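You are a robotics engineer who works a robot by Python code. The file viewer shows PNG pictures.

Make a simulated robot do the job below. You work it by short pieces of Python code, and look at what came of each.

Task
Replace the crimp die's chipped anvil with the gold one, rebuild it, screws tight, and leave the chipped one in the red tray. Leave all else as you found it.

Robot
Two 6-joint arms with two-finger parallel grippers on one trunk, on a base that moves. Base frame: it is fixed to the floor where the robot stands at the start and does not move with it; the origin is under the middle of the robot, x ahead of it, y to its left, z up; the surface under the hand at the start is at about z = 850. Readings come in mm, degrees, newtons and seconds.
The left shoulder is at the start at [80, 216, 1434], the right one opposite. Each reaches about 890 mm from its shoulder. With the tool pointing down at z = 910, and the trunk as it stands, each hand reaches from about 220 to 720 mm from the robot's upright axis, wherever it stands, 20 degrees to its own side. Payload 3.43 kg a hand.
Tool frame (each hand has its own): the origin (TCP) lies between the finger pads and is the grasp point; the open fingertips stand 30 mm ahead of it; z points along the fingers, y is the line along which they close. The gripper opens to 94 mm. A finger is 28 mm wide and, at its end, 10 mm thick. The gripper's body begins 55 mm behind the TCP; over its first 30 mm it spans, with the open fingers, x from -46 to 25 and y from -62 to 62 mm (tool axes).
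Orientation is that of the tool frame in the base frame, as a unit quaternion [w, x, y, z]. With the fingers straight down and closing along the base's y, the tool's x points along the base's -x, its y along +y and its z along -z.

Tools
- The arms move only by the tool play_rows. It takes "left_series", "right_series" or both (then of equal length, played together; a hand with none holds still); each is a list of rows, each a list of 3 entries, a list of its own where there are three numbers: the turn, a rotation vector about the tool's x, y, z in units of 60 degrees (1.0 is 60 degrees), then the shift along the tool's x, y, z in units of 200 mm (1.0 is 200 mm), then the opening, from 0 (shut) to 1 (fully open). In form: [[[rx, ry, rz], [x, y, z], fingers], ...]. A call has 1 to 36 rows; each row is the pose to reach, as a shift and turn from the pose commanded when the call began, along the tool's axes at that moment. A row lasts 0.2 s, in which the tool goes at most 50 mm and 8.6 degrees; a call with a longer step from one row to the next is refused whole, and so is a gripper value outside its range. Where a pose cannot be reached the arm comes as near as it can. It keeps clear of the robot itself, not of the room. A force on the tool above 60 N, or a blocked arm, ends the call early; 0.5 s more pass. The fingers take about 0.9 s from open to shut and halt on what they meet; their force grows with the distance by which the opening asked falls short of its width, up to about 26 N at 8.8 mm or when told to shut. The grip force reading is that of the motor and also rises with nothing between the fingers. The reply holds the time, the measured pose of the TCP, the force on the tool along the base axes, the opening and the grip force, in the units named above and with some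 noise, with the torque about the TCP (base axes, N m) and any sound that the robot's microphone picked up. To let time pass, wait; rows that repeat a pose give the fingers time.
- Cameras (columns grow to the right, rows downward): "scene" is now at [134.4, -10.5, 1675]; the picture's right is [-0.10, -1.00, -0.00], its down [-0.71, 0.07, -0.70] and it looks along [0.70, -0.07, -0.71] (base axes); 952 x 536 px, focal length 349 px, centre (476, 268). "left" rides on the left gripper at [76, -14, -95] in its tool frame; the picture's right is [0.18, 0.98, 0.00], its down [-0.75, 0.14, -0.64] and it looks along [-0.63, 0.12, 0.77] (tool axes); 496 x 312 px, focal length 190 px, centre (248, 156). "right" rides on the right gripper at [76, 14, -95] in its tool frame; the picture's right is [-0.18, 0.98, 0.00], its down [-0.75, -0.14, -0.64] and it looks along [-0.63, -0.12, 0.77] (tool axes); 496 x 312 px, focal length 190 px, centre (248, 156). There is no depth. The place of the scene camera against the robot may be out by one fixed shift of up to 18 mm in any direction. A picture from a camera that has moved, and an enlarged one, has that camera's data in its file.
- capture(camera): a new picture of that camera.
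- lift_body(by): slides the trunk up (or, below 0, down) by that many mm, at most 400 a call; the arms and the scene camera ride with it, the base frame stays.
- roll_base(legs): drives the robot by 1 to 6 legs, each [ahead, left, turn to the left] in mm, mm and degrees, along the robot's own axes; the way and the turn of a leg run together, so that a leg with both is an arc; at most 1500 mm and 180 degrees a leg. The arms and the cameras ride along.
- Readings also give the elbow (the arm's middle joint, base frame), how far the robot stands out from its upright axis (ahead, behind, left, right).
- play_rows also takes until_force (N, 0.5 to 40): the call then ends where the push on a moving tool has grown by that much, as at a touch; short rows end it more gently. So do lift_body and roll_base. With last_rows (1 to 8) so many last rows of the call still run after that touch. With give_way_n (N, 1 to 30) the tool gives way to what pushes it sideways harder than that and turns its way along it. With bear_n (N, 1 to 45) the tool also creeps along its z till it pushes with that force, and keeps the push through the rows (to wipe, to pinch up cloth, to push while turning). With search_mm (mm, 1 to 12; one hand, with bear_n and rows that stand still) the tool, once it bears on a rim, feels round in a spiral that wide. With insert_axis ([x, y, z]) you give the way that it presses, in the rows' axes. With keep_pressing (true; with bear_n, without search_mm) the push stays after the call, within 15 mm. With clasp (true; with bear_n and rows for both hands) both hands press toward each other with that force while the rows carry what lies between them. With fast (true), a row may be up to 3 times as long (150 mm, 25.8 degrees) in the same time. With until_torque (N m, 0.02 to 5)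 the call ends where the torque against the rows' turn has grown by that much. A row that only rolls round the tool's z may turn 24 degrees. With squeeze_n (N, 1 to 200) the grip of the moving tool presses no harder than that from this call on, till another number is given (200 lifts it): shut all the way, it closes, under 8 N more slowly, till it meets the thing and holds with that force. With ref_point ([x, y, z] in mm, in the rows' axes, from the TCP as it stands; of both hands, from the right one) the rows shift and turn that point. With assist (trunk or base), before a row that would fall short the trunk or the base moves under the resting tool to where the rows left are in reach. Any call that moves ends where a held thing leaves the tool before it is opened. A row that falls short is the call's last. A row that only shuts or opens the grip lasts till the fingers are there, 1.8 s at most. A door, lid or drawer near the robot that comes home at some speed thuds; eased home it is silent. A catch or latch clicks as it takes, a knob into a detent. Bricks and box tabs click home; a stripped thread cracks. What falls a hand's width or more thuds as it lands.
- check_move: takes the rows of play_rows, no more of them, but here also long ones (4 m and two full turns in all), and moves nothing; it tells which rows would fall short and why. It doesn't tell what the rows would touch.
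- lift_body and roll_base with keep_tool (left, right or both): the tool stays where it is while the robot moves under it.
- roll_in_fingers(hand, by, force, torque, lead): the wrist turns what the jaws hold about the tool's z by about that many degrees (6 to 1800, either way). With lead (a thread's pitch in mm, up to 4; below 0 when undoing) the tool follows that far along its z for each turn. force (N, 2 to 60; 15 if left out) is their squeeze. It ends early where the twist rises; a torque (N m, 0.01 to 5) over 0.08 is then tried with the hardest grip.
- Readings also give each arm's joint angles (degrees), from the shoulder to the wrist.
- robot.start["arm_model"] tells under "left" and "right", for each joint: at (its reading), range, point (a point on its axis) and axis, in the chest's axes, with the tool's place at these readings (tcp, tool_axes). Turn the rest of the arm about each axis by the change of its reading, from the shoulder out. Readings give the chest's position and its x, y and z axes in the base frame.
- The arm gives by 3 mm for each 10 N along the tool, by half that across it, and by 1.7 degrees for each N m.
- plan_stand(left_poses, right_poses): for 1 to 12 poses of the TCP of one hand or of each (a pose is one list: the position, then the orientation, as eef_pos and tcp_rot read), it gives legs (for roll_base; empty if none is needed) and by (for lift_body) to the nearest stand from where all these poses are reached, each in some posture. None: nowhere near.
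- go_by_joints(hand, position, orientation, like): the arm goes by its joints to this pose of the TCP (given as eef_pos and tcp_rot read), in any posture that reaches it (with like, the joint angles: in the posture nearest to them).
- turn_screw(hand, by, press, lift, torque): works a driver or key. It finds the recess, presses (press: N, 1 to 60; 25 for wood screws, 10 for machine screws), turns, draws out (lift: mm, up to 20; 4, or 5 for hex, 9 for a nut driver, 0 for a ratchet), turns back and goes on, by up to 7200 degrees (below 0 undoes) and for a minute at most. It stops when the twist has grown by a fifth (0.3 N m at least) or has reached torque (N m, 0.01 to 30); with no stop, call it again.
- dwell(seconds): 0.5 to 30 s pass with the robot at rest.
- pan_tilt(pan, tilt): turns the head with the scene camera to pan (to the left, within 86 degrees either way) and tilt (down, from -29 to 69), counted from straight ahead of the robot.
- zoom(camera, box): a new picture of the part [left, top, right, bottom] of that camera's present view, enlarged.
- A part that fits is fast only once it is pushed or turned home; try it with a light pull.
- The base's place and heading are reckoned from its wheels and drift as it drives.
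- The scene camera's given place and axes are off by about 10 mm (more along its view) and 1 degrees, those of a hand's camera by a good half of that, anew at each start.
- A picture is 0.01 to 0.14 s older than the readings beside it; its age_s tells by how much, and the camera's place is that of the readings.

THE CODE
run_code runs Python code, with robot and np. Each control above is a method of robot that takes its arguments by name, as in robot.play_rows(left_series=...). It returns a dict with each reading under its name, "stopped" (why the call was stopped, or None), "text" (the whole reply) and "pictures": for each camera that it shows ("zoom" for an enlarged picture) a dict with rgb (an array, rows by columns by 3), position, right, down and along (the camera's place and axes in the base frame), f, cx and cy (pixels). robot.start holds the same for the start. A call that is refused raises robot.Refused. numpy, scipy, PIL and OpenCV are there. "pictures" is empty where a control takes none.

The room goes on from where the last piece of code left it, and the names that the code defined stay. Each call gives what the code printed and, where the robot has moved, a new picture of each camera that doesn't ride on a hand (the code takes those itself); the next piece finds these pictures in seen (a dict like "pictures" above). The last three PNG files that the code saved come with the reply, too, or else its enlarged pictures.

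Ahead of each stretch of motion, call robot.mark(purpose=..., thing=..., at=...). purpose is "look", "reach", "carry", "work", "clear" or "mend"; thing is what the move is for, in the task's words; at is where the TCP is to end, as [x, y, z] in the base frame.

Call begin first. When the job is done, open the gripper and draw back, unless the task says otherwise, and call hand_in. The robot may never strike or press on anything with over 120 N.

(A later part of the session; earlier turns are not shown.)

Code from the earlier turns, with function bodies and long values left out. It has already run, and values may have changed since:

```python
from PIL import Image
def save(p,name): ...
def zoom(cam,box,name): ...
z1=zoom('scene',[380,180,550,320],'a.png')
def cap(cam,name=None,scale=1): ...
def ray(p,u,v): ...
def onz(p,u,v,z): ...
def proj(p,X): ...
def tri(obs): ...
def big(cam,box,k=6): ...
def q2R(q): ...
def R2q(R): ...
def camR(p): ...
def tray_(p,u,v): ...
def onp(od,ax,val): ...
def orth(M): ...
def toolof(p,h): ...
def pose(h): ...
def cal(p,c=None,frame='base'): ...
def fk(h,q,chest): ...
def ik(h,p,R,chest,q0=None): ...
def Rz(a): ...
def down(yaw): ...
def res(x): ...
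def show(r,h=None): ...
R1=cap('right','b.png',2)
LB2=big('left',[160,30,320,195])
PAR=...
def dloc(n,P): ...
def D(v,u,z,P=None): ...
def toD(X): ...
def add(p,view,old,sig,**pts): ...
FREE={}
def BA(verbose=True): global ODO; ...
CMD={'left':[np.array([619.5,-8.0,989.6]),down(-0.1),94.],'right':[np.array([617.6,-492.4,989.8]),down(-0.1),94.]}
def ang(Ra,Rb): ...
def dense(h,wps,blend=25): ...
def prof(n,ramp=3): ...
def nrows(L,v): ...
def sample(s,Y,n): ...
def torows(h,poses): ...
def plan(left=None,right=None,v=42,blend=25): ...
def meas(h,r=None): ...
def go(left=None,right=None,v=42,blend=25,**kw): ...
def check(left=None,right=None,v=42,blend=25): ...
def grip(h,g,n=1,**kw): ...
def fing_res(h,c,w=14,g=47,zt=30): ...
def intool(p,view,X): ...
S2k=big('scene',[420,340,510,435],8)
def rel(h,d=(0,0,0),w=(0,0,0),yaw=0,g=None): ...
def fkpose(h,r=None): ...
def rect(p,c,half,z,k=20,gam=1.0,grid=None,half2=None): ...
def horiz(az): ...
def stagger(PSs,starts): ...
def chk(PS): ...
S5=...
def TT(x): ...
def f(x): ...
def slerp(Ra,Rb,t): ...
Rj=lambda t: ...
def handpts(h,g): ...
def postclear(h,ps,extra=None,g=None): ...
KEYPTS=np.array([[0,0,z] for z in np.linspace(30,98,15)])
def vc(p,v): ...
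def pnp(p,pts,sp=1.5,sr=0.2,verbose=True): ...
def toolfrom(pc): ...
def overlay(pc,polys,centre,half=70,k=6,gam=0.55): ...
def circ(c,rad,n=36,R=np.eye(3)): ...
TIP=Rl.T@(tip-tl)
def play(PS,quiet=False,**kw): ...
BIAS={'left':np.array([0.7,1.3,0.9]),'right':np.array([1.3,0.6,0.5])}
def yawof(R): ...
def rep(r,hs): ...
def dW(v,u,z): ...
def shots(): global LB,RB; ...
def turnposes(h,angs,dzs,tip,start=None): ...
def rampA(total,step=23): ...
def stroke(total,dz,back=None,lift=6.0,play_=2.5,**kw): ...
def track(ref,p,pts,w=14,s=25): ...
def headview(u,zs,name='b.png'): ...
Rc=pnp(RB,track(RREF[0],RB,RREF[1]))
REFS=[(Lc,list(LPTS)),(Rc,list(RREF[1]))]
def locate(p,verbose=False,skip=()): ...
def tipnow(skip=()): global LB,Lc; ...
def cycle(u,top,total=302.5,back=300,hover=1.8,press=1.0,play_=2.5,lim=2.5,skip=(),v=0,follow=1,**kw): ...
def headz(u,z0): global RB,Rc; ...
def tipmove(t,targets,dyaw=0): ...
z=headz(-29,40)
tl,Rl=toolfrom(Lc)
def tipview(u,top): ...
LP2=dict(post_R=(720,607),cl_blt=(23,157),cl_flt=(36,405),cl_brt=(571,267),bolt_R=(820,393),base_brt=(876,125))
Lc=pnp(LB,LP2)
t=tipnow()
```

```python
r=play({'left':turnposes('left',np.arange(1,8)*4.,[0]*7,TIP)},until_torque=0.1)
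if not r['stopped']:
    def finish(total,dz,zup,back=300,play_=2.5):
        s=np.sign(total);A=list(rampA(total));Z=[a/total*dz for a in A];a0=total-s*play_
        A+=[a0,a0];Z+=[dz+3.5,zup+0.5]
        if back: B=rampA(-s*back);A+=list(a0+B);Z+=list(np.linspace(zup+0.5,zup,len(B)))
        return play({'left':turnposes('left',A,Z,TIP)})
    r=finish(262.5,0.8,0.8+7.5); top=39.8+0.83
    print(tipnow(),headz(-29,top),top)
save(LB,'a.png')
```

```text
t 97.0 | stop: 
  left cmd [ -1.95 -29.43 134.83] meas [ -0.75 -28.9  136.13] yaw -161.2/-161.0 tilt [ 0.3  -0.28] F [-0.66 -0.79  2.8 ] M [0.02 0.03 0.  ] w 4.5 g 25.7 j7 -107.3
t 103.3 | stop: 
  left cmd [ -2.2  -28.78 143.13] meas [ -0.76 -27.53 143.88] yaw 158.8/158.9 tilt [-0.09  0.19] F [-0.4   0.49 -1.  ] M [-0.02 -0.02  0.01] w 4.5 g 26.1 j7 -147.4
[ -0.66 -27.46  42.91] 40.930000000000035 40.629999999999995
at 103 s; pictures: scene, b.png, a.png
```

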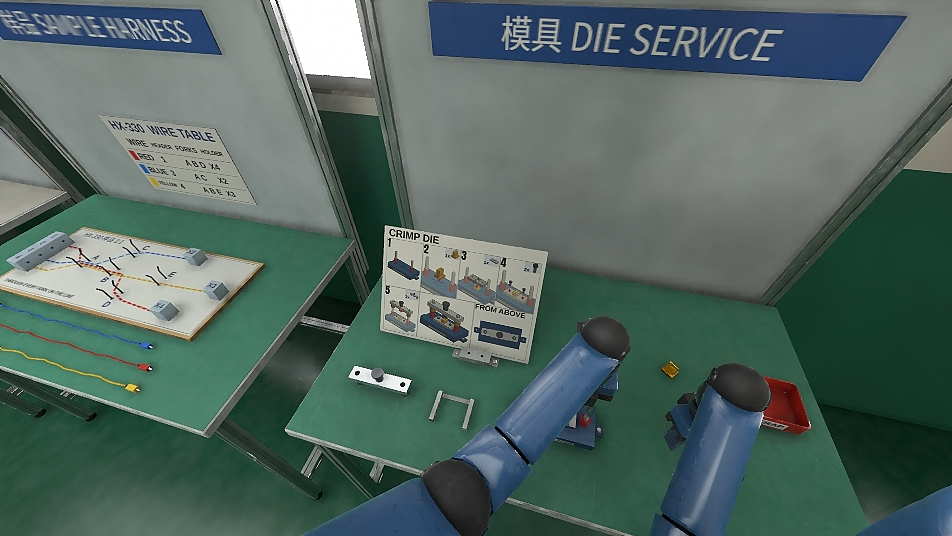

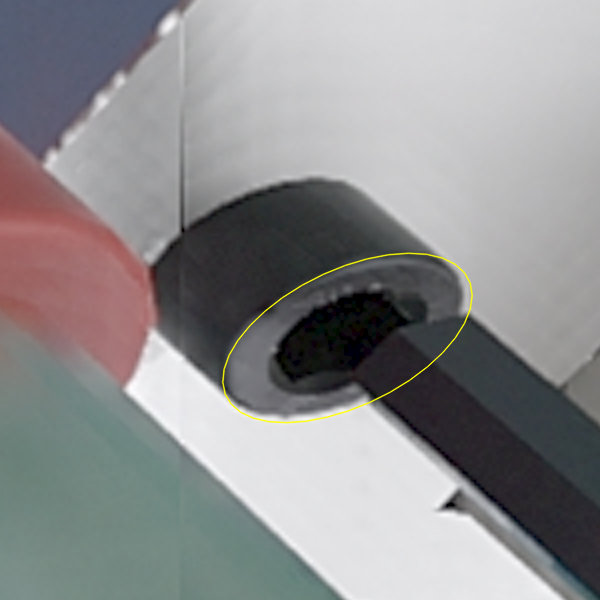

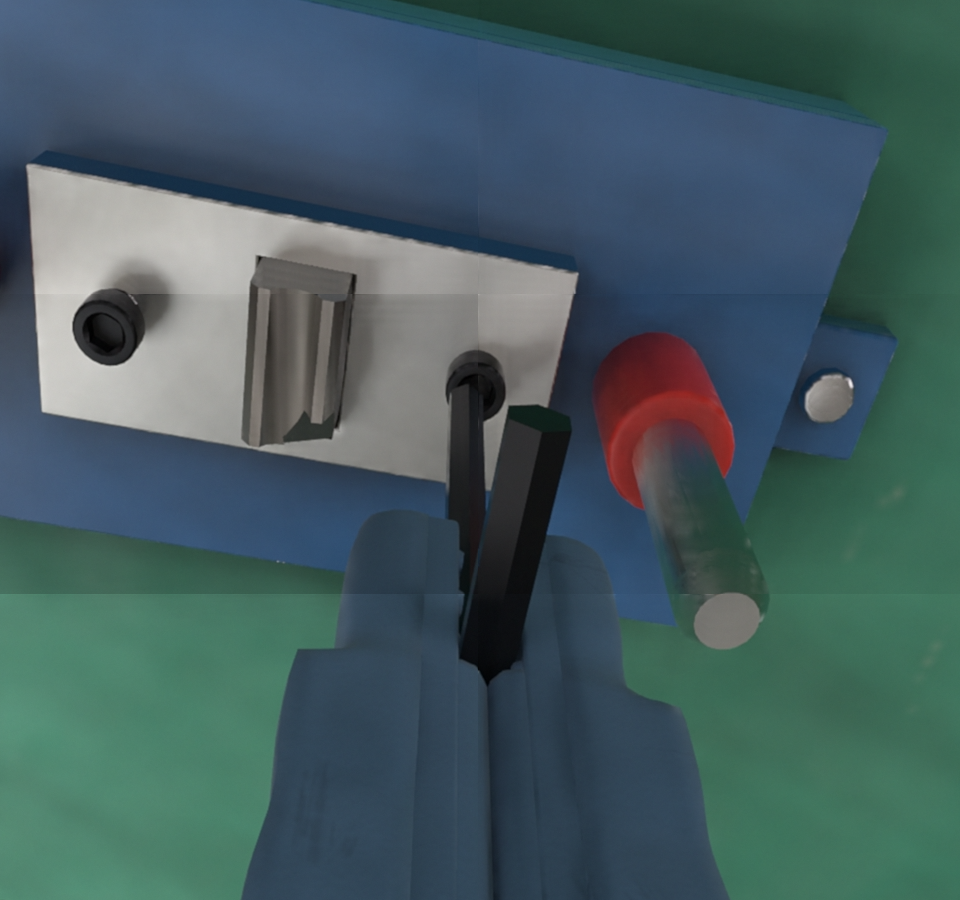

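```python
for i in range(4):
    r,top=cycle(-29,top,back=300 if i<3 else 0,hover=2.5,total=302.5 if i<3 else 312); z=headz(-29,top); print('head',round(z-0.3,2),'expected',round(top,2),r['chest position'])
    if r['stopped'] or abs(z-0.3-top)>0.45: break
LB=big('left',[170,20,330,170],6);save(LB,'a.png')
```

```text
tip [ -0.66 -27.46  42.91] top 40.63
t 110.7 | stop: 
  left cmd [ -1.55 -30.32 144.18] meas [  0.06 -31.02 144.57] yaw 158.8/158.8 tilt [ 0.11 -0.11] F [ 0.21  0.3  -0.1 ] M [ 0.   -0.01  0.03] w 4.5 g 26.4 j7 -147.4
head 41.36 expected 41.46 [160.6, -12.1, 1434.2]
tip [  0.43 -30.88  44.79] top 41.46
t 118.1 | stop: 
  left cmd [ -1.98 -28.44 144.2 ] meas [ -0.94 -28.37 144.6 ] yaw 158.8/158.7 tilt [0.26 0.  ] F [ 0.86 -0.84 -0.1 ] M [0.01 0.   0.01] w 4.5 g 25.6 j7 -147.6
head 42.2 expected 42.3 [160.3, -12.0, 1434.2]
tip [  0.01 -28.82  44.47] top 42.30
t 125.5 | stop: 
  left cmd [ -1.99 -28.62 145.35] meas [ -1.18 -27.59 144.44] yaw 158.8/159.0 tilt [ 0.48 -0.24] F [-0.15 -0.17  0.9 ] M [0.03 0.01 0.  ] w 4.5 g 25.9 j7 -147.4
head 43.13 expected 43.13 [160.4, -12.0, 1434.2]
tip [  0.17 -28.37  44.83] top 43.13
t 129.8 | stop: 
  left cmd [ -1.8  -28.45 147.51] meas [ -0.91 -28.26 148.16] yaw 108.3/108.7 tilt [0.05 0.05] F [0.71 0.38 0.4 ] M [ 0.   -0.03 -0.02] w 4.5 g 26.4 j7 162.4
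head 43.79 expected 43.99 [160.4, -11.9, 1434.2]
at 130 s; pictures: scene, b.png, a.png
```

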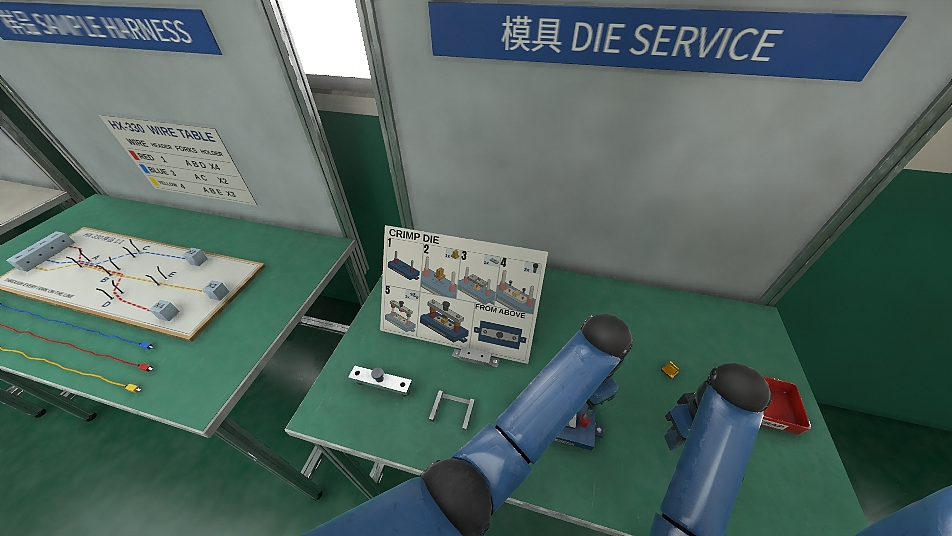

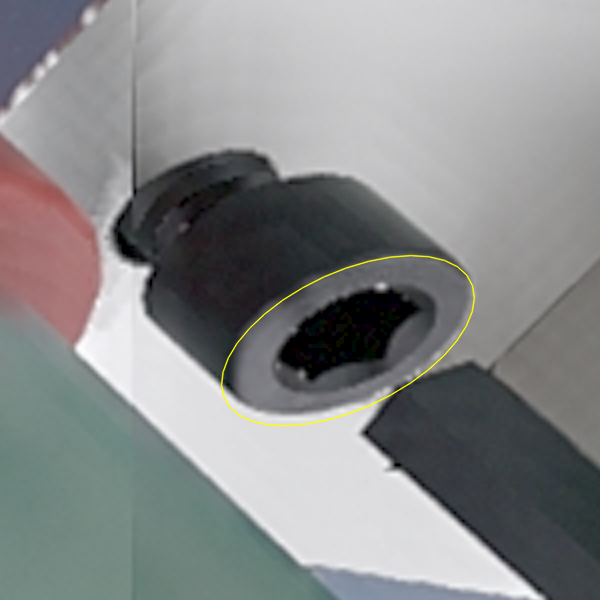

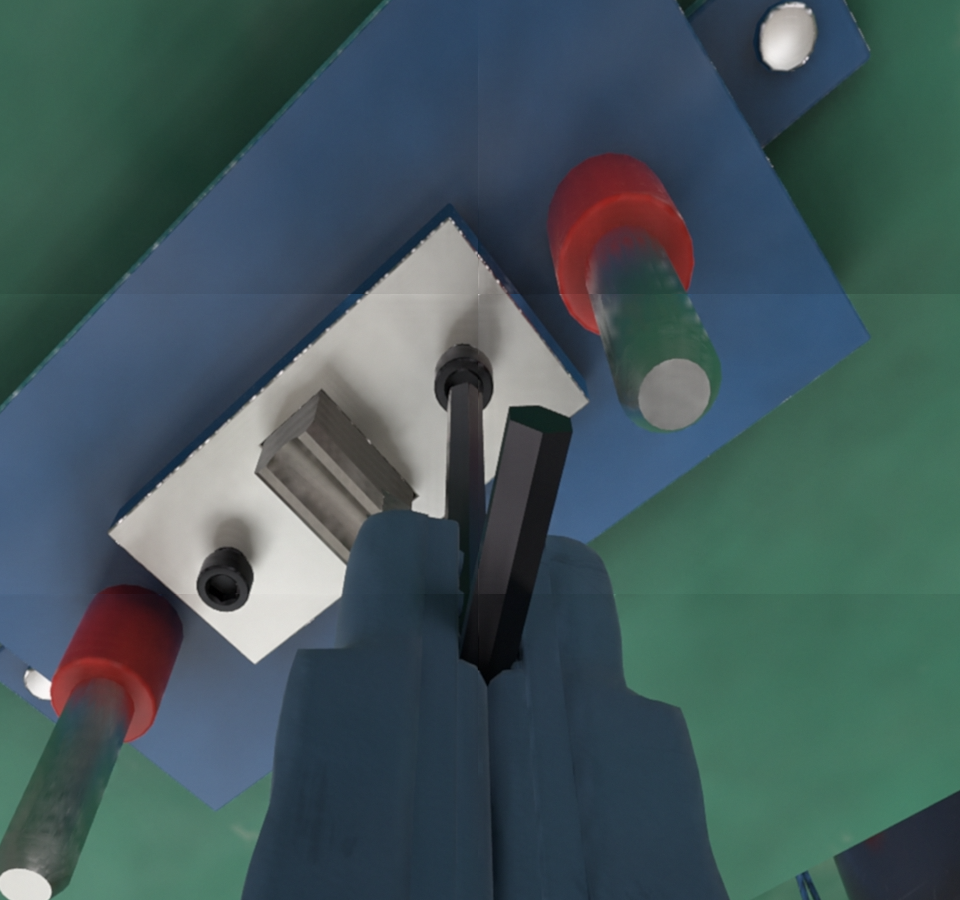

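```python
LP3=dict(post_R=(675,394),post_L=(26,884),cl_brt=(450,219),cl_frt=(589,402),cl_blt=(109,532),cl_flt=(255,663),bolt_R=(788,36),base_frt=(871,338),base_flt=(217,810))
Lc=pnp(LB,LP3); REFS.append((Lc,list(LP3)))
YAW=PAR['yaw'];RU=down(YAW+90)
wl=[rel('left',w=dW(0,0,18)),(D(40,30,165),),(D(40,450,160),)]
wr=[(D(-62,-100,100),down(YAW+70),24),(D(-50,-29,95),RU),(D(0,-29,88)-BIAS['right'],RU,24)]
PS=stagger({'left':plan(left=wl,v=46)['left'],'right':plan(right=wr,v=46)['right']},{'left':0,'right':2})
print(postclear('right',PS['right']),postclear('left',PS['left'],KEYPTS))
if chk(PS):
    robot.mark(purpose='reach',thing='right screw',at=D(0,-29,66).tolist())
    r=play(PS)
    RB=big('right',[170,20,330,200],5);save(RB,'a.png')
```

```text
pnp [-1.07 -0.23 -1.82 -0.14 -0.01  0.14] maxres 1.4
10.2 19.5
15 rows: every row is in reach
t 133.4 | stop: 
  left cmd [ 40. 450. 160.] meas [ 39.18 450.74 160.45] yaw 108.3/108.6 tilt [0.06 0.05] F [-0.18  0.47  0.8 ] M [-0.01 -0.01  0.  ] w 4.5 g 25.9 j7 111.3
  right cmd [ -0.99 -30.03  87.5 ] meas [  0.09 -29.3   89.31] yaw 68.8/68.7 tilt [-0.13 -0.31] F [-0.63 -0.03  0.7 ] M [-0.01  0.03  0.  ] w 24.0 g 0.1 j7 -73.3
at 133 s; pictures: scene, a.png
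```

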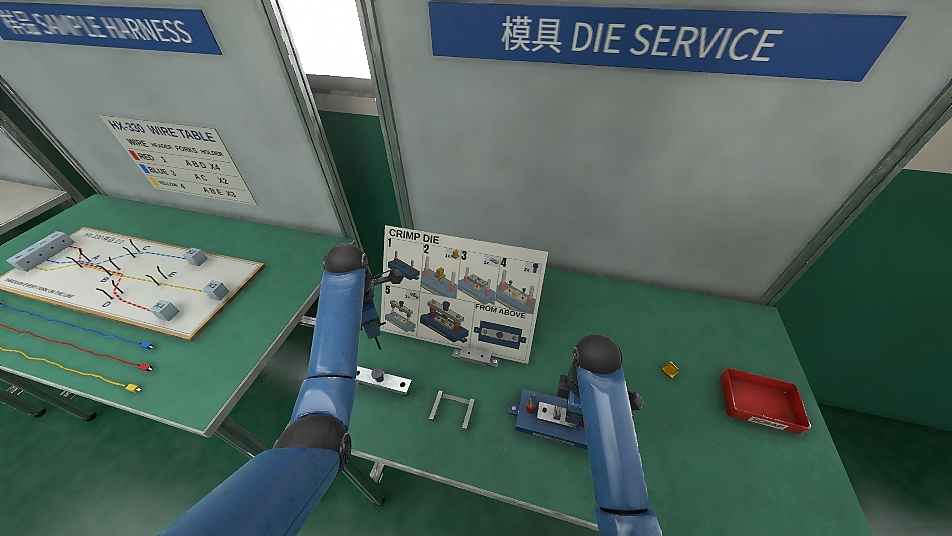

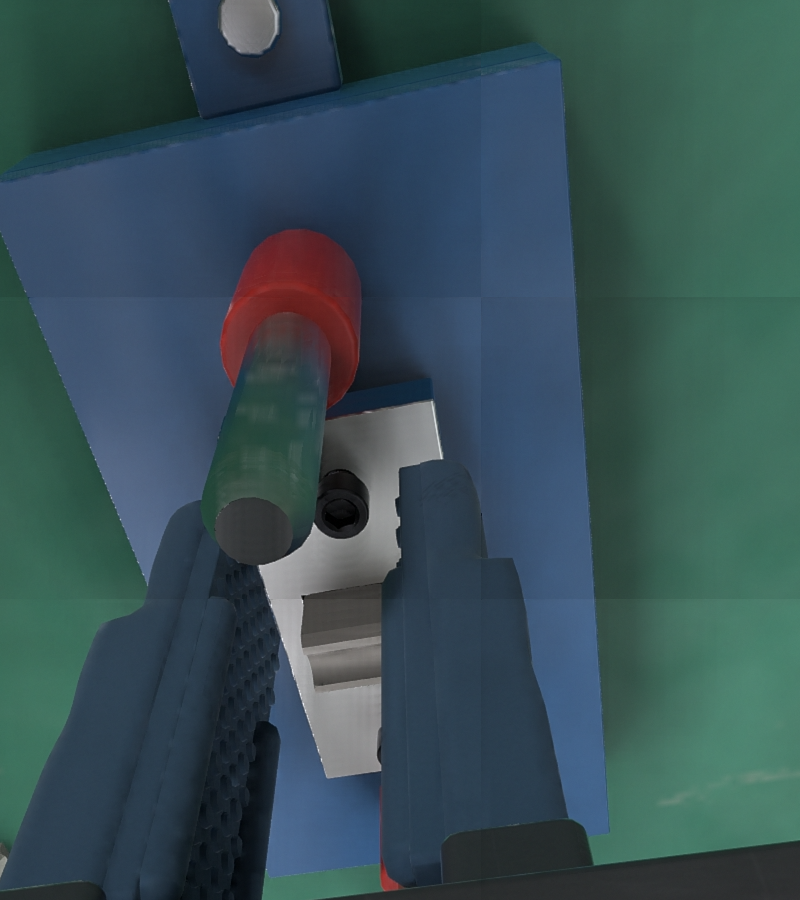

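```python
RP=dict(post_R=(253,529),cl_frt=(434,400),cl_blt=(328,778),base_frt=(561,59),base_flt=(608,831),bolt_R=(249,20))
Rc=pnp(RB,RP);REFS.append((Rc,list(RP)));tr,Rr=toolfrom(Rc);print(toD(tr),yawof(Rr)-YAW)
hd=toD(onz(Rc,343,514,PAR['z0']+43.8));print('head',hd)
pad=toD(tr+Rr@[0,0,25.2]); d=np.array([hd[0],hd[1],40.8])-pad; print(d)
assert abs(d[0])<3 and abs(d[1])<3
r=go(right=[rel('right',w=dW(*d),g=20)],v=14)
if not r['stopped']: r=grip('right',0,squeeze_n=16)
SCR_R=[CMD['right'][0].copy(),CMD['right'][1].copy()]
RB=big('right',[170,20,330,200],5);save(RB,'a.png'); RB_scrR=RB
Rc=locate(RB,True);tr,Rr=toolfrom(Rc);print(toD(tr),Rc['found']); SCR_R_V=(tr,Rr)
```

```text
pnp [-0.82  0.08  0.06  0.06 -0.04 -0.02] maxres 1.7
[ -0.01 -29.1   89.17] 89.92126812106801
head [ -0.66 -28.68  43.8 ]
[ -0.61   0.52 -23.17]
t 134.3 | stop: 
  right cmd [ -1.61 -29.51  64.33] meas [  0.28 -29.18  64.04] yaw 68.8/68.7 tilt [-0.2  -0.27] F [0.79 0.73 0.  ] M [0.01 0.   0.01] w 19.7 g 0.2 j7 -73.1
t 135.3 | stop: 
  right cmd [ -1.61 -29.51  64.33] meas [  0.19 -28.39  65.21] yaw 68.8/68.7 tilt [-0.14 -0.27] F [-0.68  0.92  0.6 ] M [-0.02  0.02  0.01] w 8.9 g 16.8 j7 -73.1
  extra: ['left_mean force: [0.12, -0.05, -0.04]', 'right_mean force: [0.02, -0.14, 0.13]']
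Traceback (most recent call last):
  File "code50", line 10, in <module>
    Rc=locate(RB,True);tr,Rr=toolfrom(Rc);print(toD(tr),Rc['found']); SCR_R_V=(tr,Rr)
  File "code41", line 16, in locate
    if len(pts)<3: raise RuntimeError('lost %s'%list(pts))
                   ^^^^^^^^^^^^^^^^^^^^^^^^^^^^^^^^^^^^^^^
RuntimeError: lost ['cl_frt', 'bolt_R']
at 135 s; pictures: scene, a.png
```

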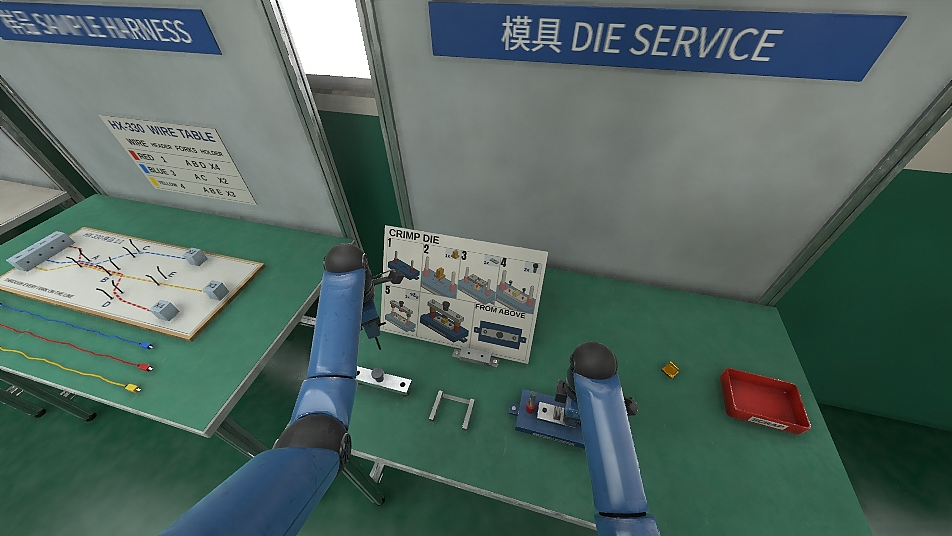

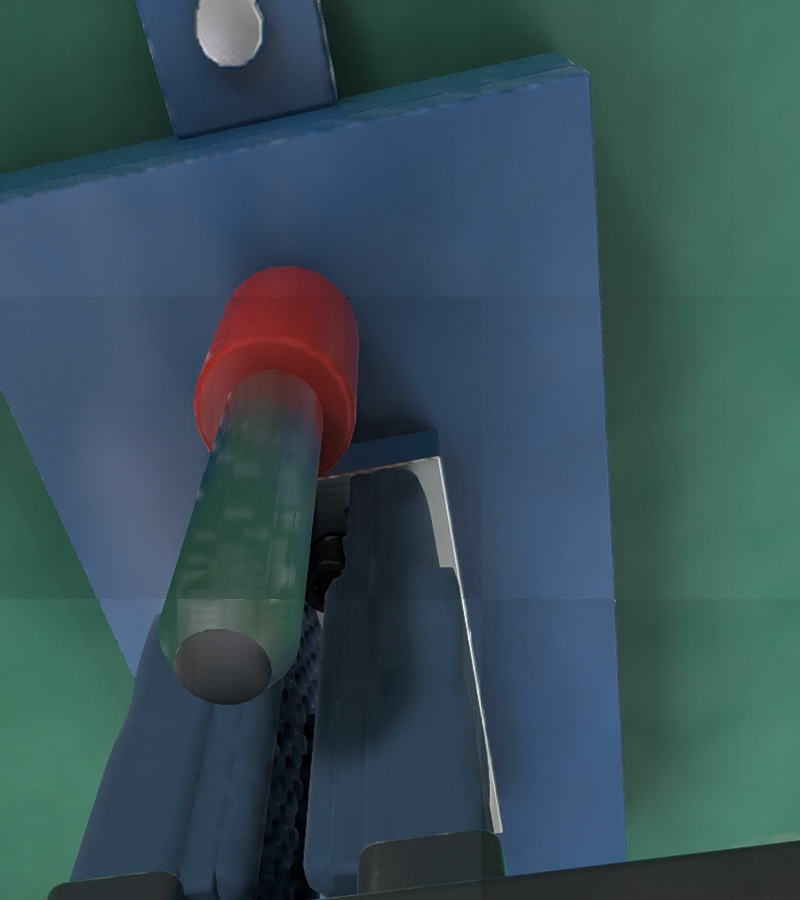

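```python
RP=dict(post_R=(223,666),cl_frt=(440,456),base_frt=(589,72),bolt_R=(229,27))
Rc=pnp(RB,RP);REFS.append((Rc,list(RP)));SCR_R_V=toolfrom(Rc);print(toD(SCR_R_V[0]))
print(toD(FREE['stR']),toD(FREE['stL']))
robot.mark(purpose='carry',thing='right screw',at=(FREE['stL']+[0,0,32]).tolist())
r=go(right=[rel('right',w=(0,0,16))],v=4,until_force=7)
RB=big('right',[170,20,330,200],5);save(RB,'a.png')
```

```text
pnp [-0.81 -0.16  0.02  0.13 -0.08  0.14] maxres 1.3
[  0.26 -28.23  65.5 ]
[110.15 202.45  16.99] [110.02 238.46  17.15]
t 136.9 | stop: 
  right cmd [ -1.61 -29.51  80.33] meas [  0.07 -28.18  81.3 ] yaw 68.8/68.7 tilt [-0.16 -0.31] F [-0.24  0.34 -0.1 ] M [ 0.03 -0.01  0.  ] w 8.9 g 16.7 j7 -73.1
at 137 s; pictures: scene, a.png
```

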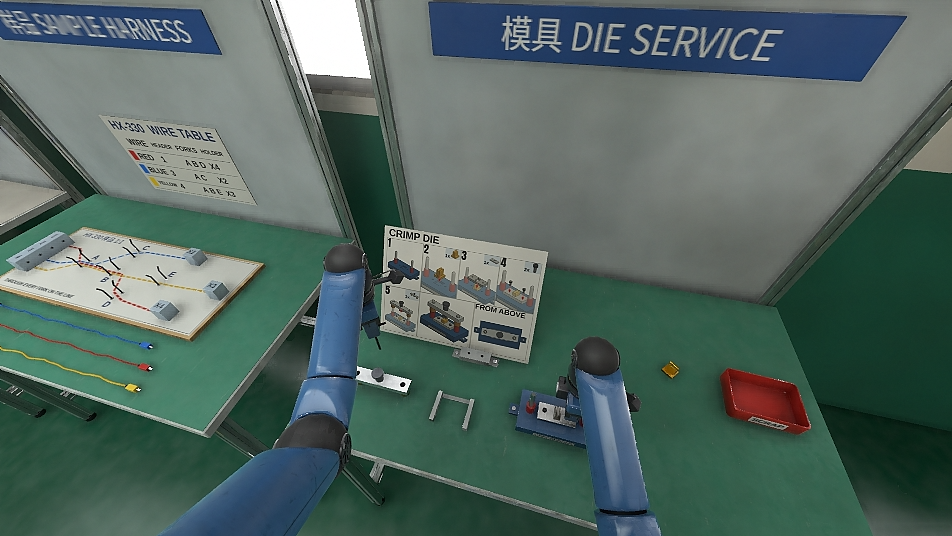

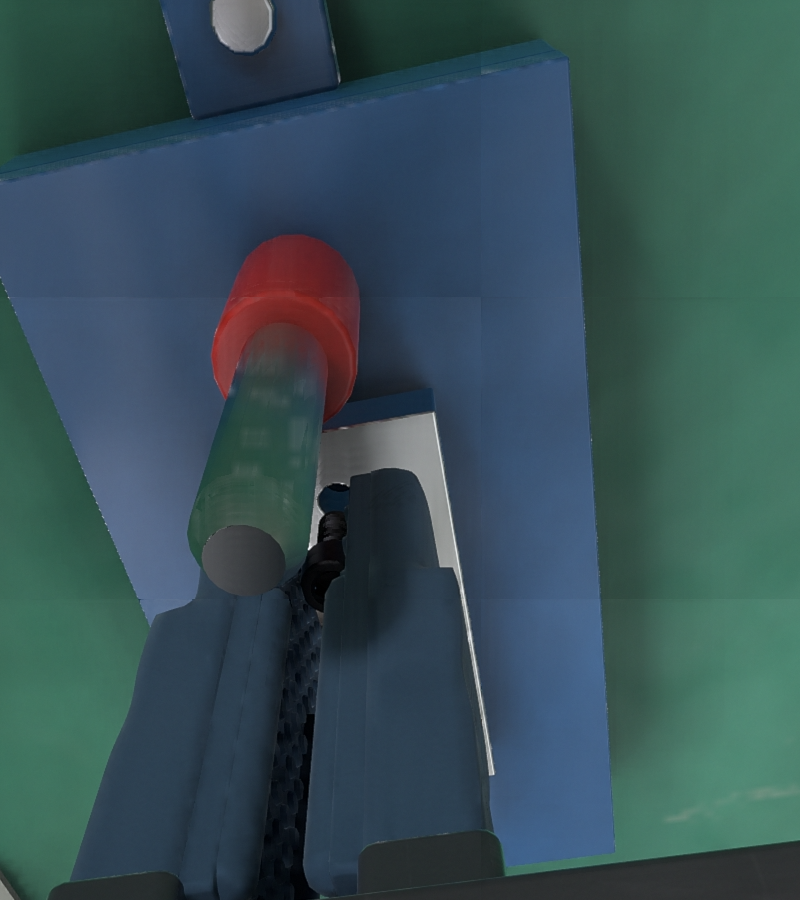

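```python
Sn=robot.capture(camera='scene')['pictures']['scene'];Sn['cam']='scene';Sn=cal(Sn);z1['cam']='scene';Z1=cal(z1)
for nm,a in dict(BL=(188,412),BR=(694,516)).items(): print(nm,toD(onz(Z1,*a,850.5)))
print('TR',toD(tri([(Z1,760,121),(Sn,547.3,251)])[0]),'TL',toD(tri([(Z1,208,42),(Sn,385,225)])[0]))
BR=toD(onz(Z1,694,516,850.5));BL=toD(onz(Z1,188,412,850.5))
for a,u in (((760,121),BR[1]),((208,42),BL[1])):
    o,d=ray(Z1,*a); print(onp((toD(o),Rz(YAW).T@d),1,u))
Rq=cal(R1)
print('from right cam',toD(onz(Rq,919/2,256/2,850.5)))
o,d=ray(Rq,962/2,390/2);print(onp((toD(o),Rz(YAW).T@d),1,BR[1]))
# body half width from the hand-over picture
S5c=cal(S5)
for uv in ((135,523),(496,613)): print(toD(onz(S5c,*uv,850+108+25)))
zoom('scene',[370,215,560,375],'a.png');
```

```text
BL [127.61 504.85   0.35]
BR [127.76  81.77   0.35]
TR [295.99  84.89 250.24] TL [278.69 505.97 261.87]
[263.98  81.77 273.76]
[278.04 504.85 262.19]
from right cam [129.57  89.13   0.35]
[177.24  81.77  86.89]
[-57.39 212.71 132.85]
[-56.63 118.29 132.85]
at 137 s; pictures: a.png
```

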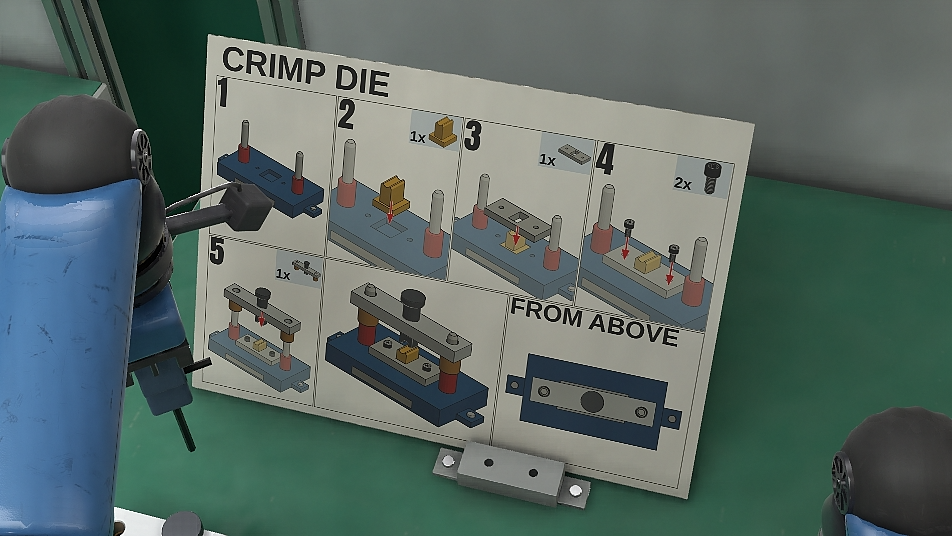

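```python
SCRPTS=np.array([[0,0,42.]])
wr=[(D(10,-29,96),),(D(62,-15,100),),(D(105,185,85),),(D(110.1,202.4,63)-BIAS['right'],)]
PS=plan(right=wr,v=42);print(postclear('right',PS['right'],SCRPTS,g=10))
if chk(PS): r=play(PS)
RB=big('right',[180,50,320,200],6);save(RB,'a.png')
LB=big('left',[0,0,496,312],2);save(LB,'b.png')
```

```text
7.2
11 rows: every row is in reach
t 139.6 | stop: 
  right cmd [109.11 201.37  62.5 ] meas [109.98 200.63  62.24] yaw 68.8/68.7 tilt [-0.34 -0.29] F [-0.49 -0.4  -0.7 ] M [-0.01 -0.   -0.03] w 8.9 g 16.8 j7 -52.9
at 140 s; pictures: scene, a.png, b.png
```

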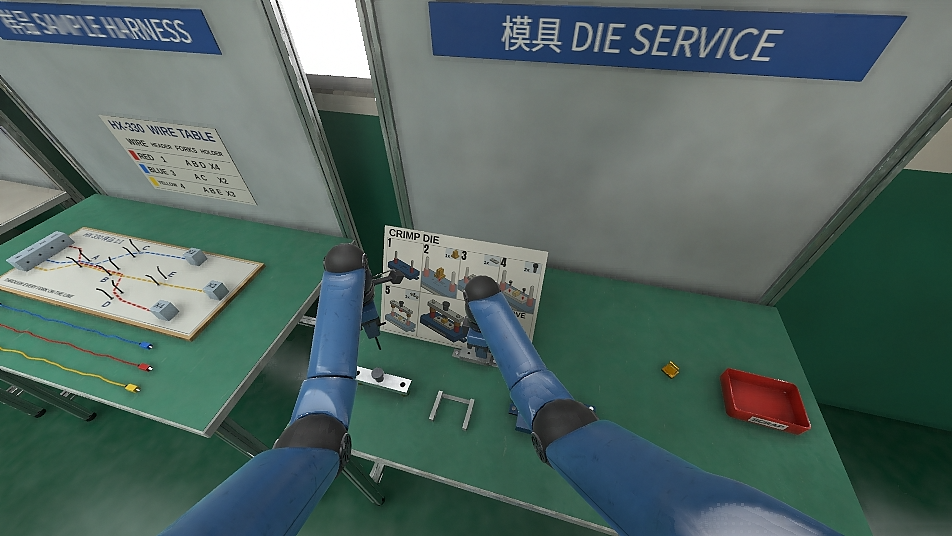

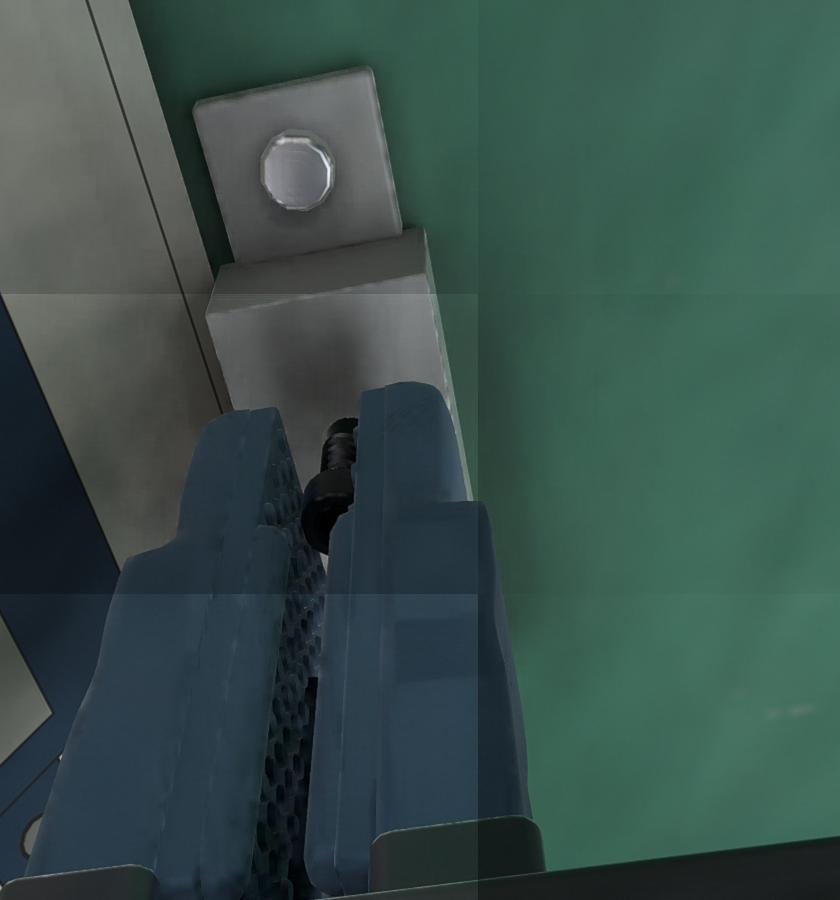

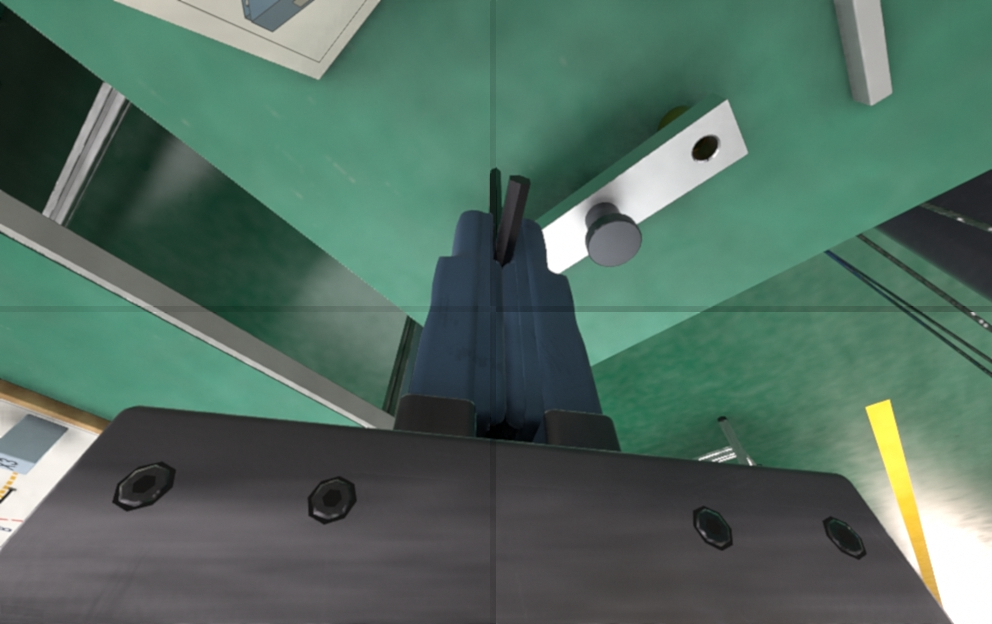

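```python
S2c=vc(S2k,'S2');L2c=vc(LB2,'L1')
FREE['stc_b']=tri([(S2c,573,105),(L2c,35,831)])[0];FREE['stc_f']=tri([(S2c,554,181),(L2c,70,754)])[0]
print([toD(FREE[n]) for n in ('stc_b','stc_f','stbR','stR')])
Rc=pnp(RB,dict(stc_b=(206,315),stc_f=(428,272),stbR=(296,176)));tr,Rr=toolfrom(Rc);print(toD(tr))
SH_T=np.array([0.45,0,21.7]);ST_T=np.array([0.6,0,41.7])
pol=[circ(tr+Rr@SH_T,5,36,Rr),circ(tr+Rr@ST_T,2.5,36,Rr),circ(FREE['stR'],3.5)]
Image.fromarray(overlay(Rc,pol,tr+Rr@[0,0,32],85,5,0.45)).save('a.png'); print(toD(tr+Rr@ST_T))
```

```text
[array([125.29, 180.65,  16.6 ]), array([ 98.11, 180.49,  14.22]), array([110.36, 168.29,   5.45]), array([110.15, 202.45,  16.99])]
pnp [-3.57 -3.26  6.97 -0.13  0.06  0.03] maxres 9.9
[112.9  203.54  55.51]
[112.56 202.71  13.81]
at 140 s; pictures: a.png
```

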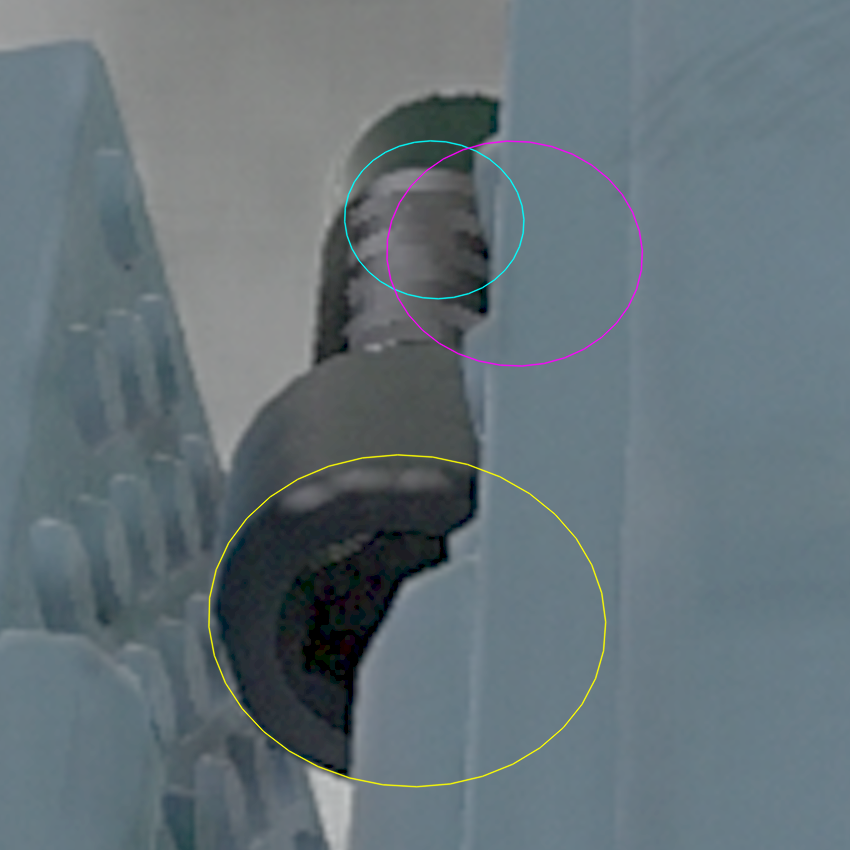

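```python
Pt=cal(RB,None,'tool'); o=np.round(proj(Rc,tr+Rr@[0,0,32]))-85
f=lambda uv,z:onp(ray(Pt,*(o+np.array(uv)/5)),2,z)
print('tip',f((425,243),41.7))
for z in (44.3,45.3,46.3): print(z,'hole',f((452,197),z),'edge',f((455,93),z),'corners',onp(ray(Pt,206,315),2,z),onp(ray(Pt,428,272),2,z),'bolt',onp(ray(Pt,296,176),2,z+11))
for z in (866,867): print([toD(onz(S2c,*uv,z+0.15)) for uv in ((573,105),(554,181),(497,129),(390,104),(486,129),(508,130))])
```

```text
tip [-0.05 -0.41 41.7 ]
44.3 hole [-0.18  0.24 44.3 ] edge [ 3.02  1.04 44.3 ] corners [ 21.24 -14.16  44.3 ] [21.5 15.5 44.3] bolt [33.08  0.21 55.3 ]
45.3 hole [-0.73  0.09 45.3 ] edge [ 2.49  0.89 45.3 ] corners [ 20.85 -14.41  45.3 ] [21.11 15.45 45.3 ] bolt [32.79  0.07 56.3 ]
46.3 hole [-1.27 -0.07 46.3 ] edge [ 1.97  0.74 46.3 ] corners [ 20.45 -14.67  46.3 ] [20.72 15.4  46.3 ] bolt [32.5  -0.08 57.3 ]
[array([125.55, 180.48,  16.  ]), array([ 97.01, 180.02,  16.  ]), array([110.64, 202.43,  16.  ]), array([110.72, 238.79,  16.  ]), array([109.73, 205.91,  16.  ]), array([111.19, 198.87,  16.  ])]
[array([124.95, 180.36,  17.  ]), array([ 96.46, 179.9 ,  17.  ]), array([110.06, 202.28,  17.  ]), array([110.15, 238.6 ,  17.  ]), array([109.16, 205.76,  17.  ]), array([110.61, 198.72,  17.  ])]
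at 140 s; pictures: none, as the robot has not moved
```

```python
def insert(h,dx,dy,zs,**kw): return play({h:[rel(h,(dx,dy,z)) for z in zs]},**kw)
r=insert('right',-1.25,0.45,[1,2.5,4,5.5,7.5,10,12.5,14.2,15.3],until_force=3)
RB=big('right',[180,50,320,200],6);save(RB,'a.png')
```

```text
t 141.6 | stop: 
  right cmd [108.66 202.62  47.2 ] meas [110.6  203.16  48.3 ] yaw 68.8/68.8 tilt [-0.31 -0.28] F [-0.48  0.13  1.5 ] M [-0.07 -0.01 -0.03] w 8.8 g 17.2 j7 -52.8
at 142 s; pictures: scene, a.png
```

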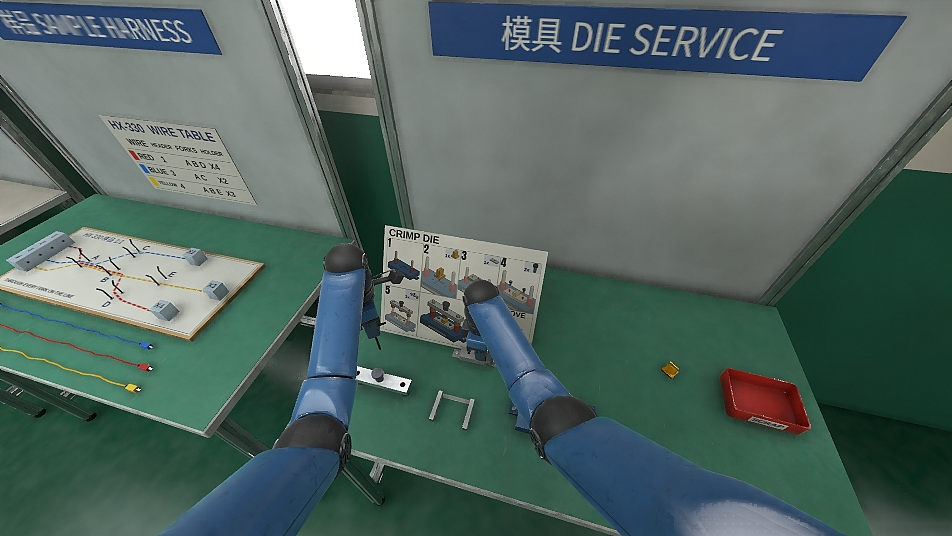

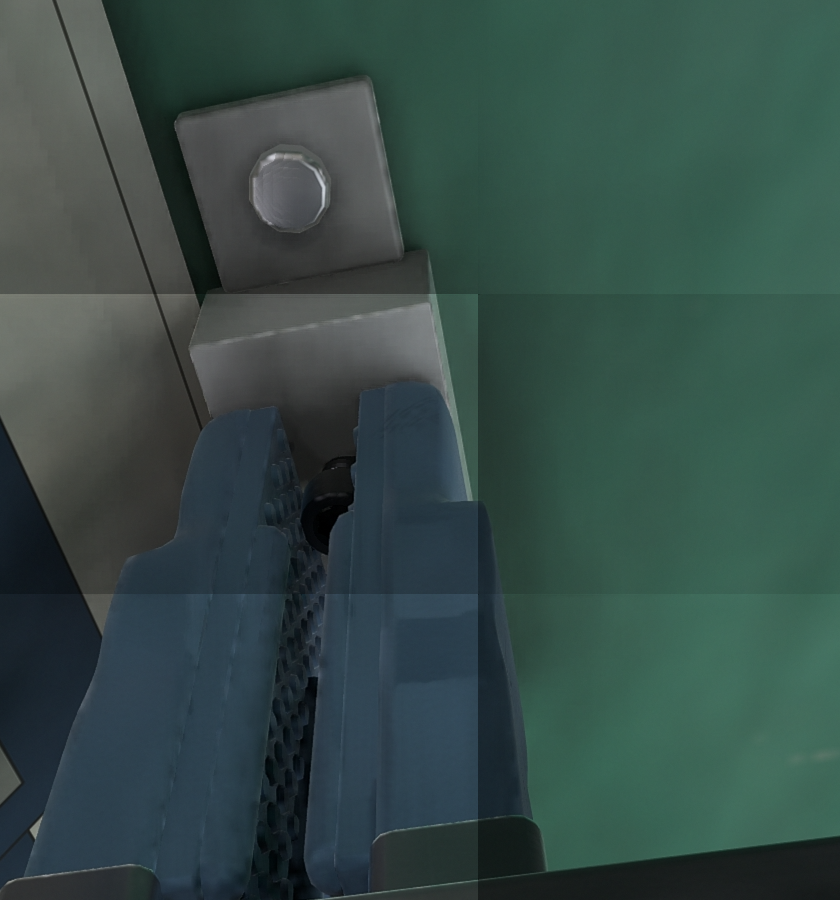

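```python
ST_R=[CMD['right'][0].copy(),CMD['right'][1].copy()];RB_stR=RB
robot.mark(purpose='clear',thing='right screw',at=(CMD['right'][0]+[0,0,30]).tolist())
r=grip('right',19,quiet=True)
RB_stR_open=big('right',[180,50,320,200],6);save(RB_stR_open,'b.png')
wr=[rel('right',w=(0,0,32)),(D(62,30,98),RU,22),(D(0,29,88)-BIAS['right'],RU,24)]
PS=plan(right=wr,v=44,blend=20);print(postclear('right',PS['right']))
robot.mark(purpose='reach',thing='left screw',at=D(0,29,66).tolist())
if chk(PS) and postclear('right',PS['right'])>6: r=play(PS)
RB=big('right',[170,0,330,200],5);save(RB,'a.png')
```

```text
11.2
10 rows: every row is in reach
t 144.9 | stop: 
  right cmd [-0.99 27.97 87.5 ] meas [ 1.85 27.53 89.74] yaw 68.8/68.7 tilt [-0.09 -0.02] F [ 0.17  0.39 -0.1 ] M [ 0.08 -0.02  0.04] w 22.1 g 0.1 j7 -64.6
at 145 s; pictures: scene, b.png, a.png
```

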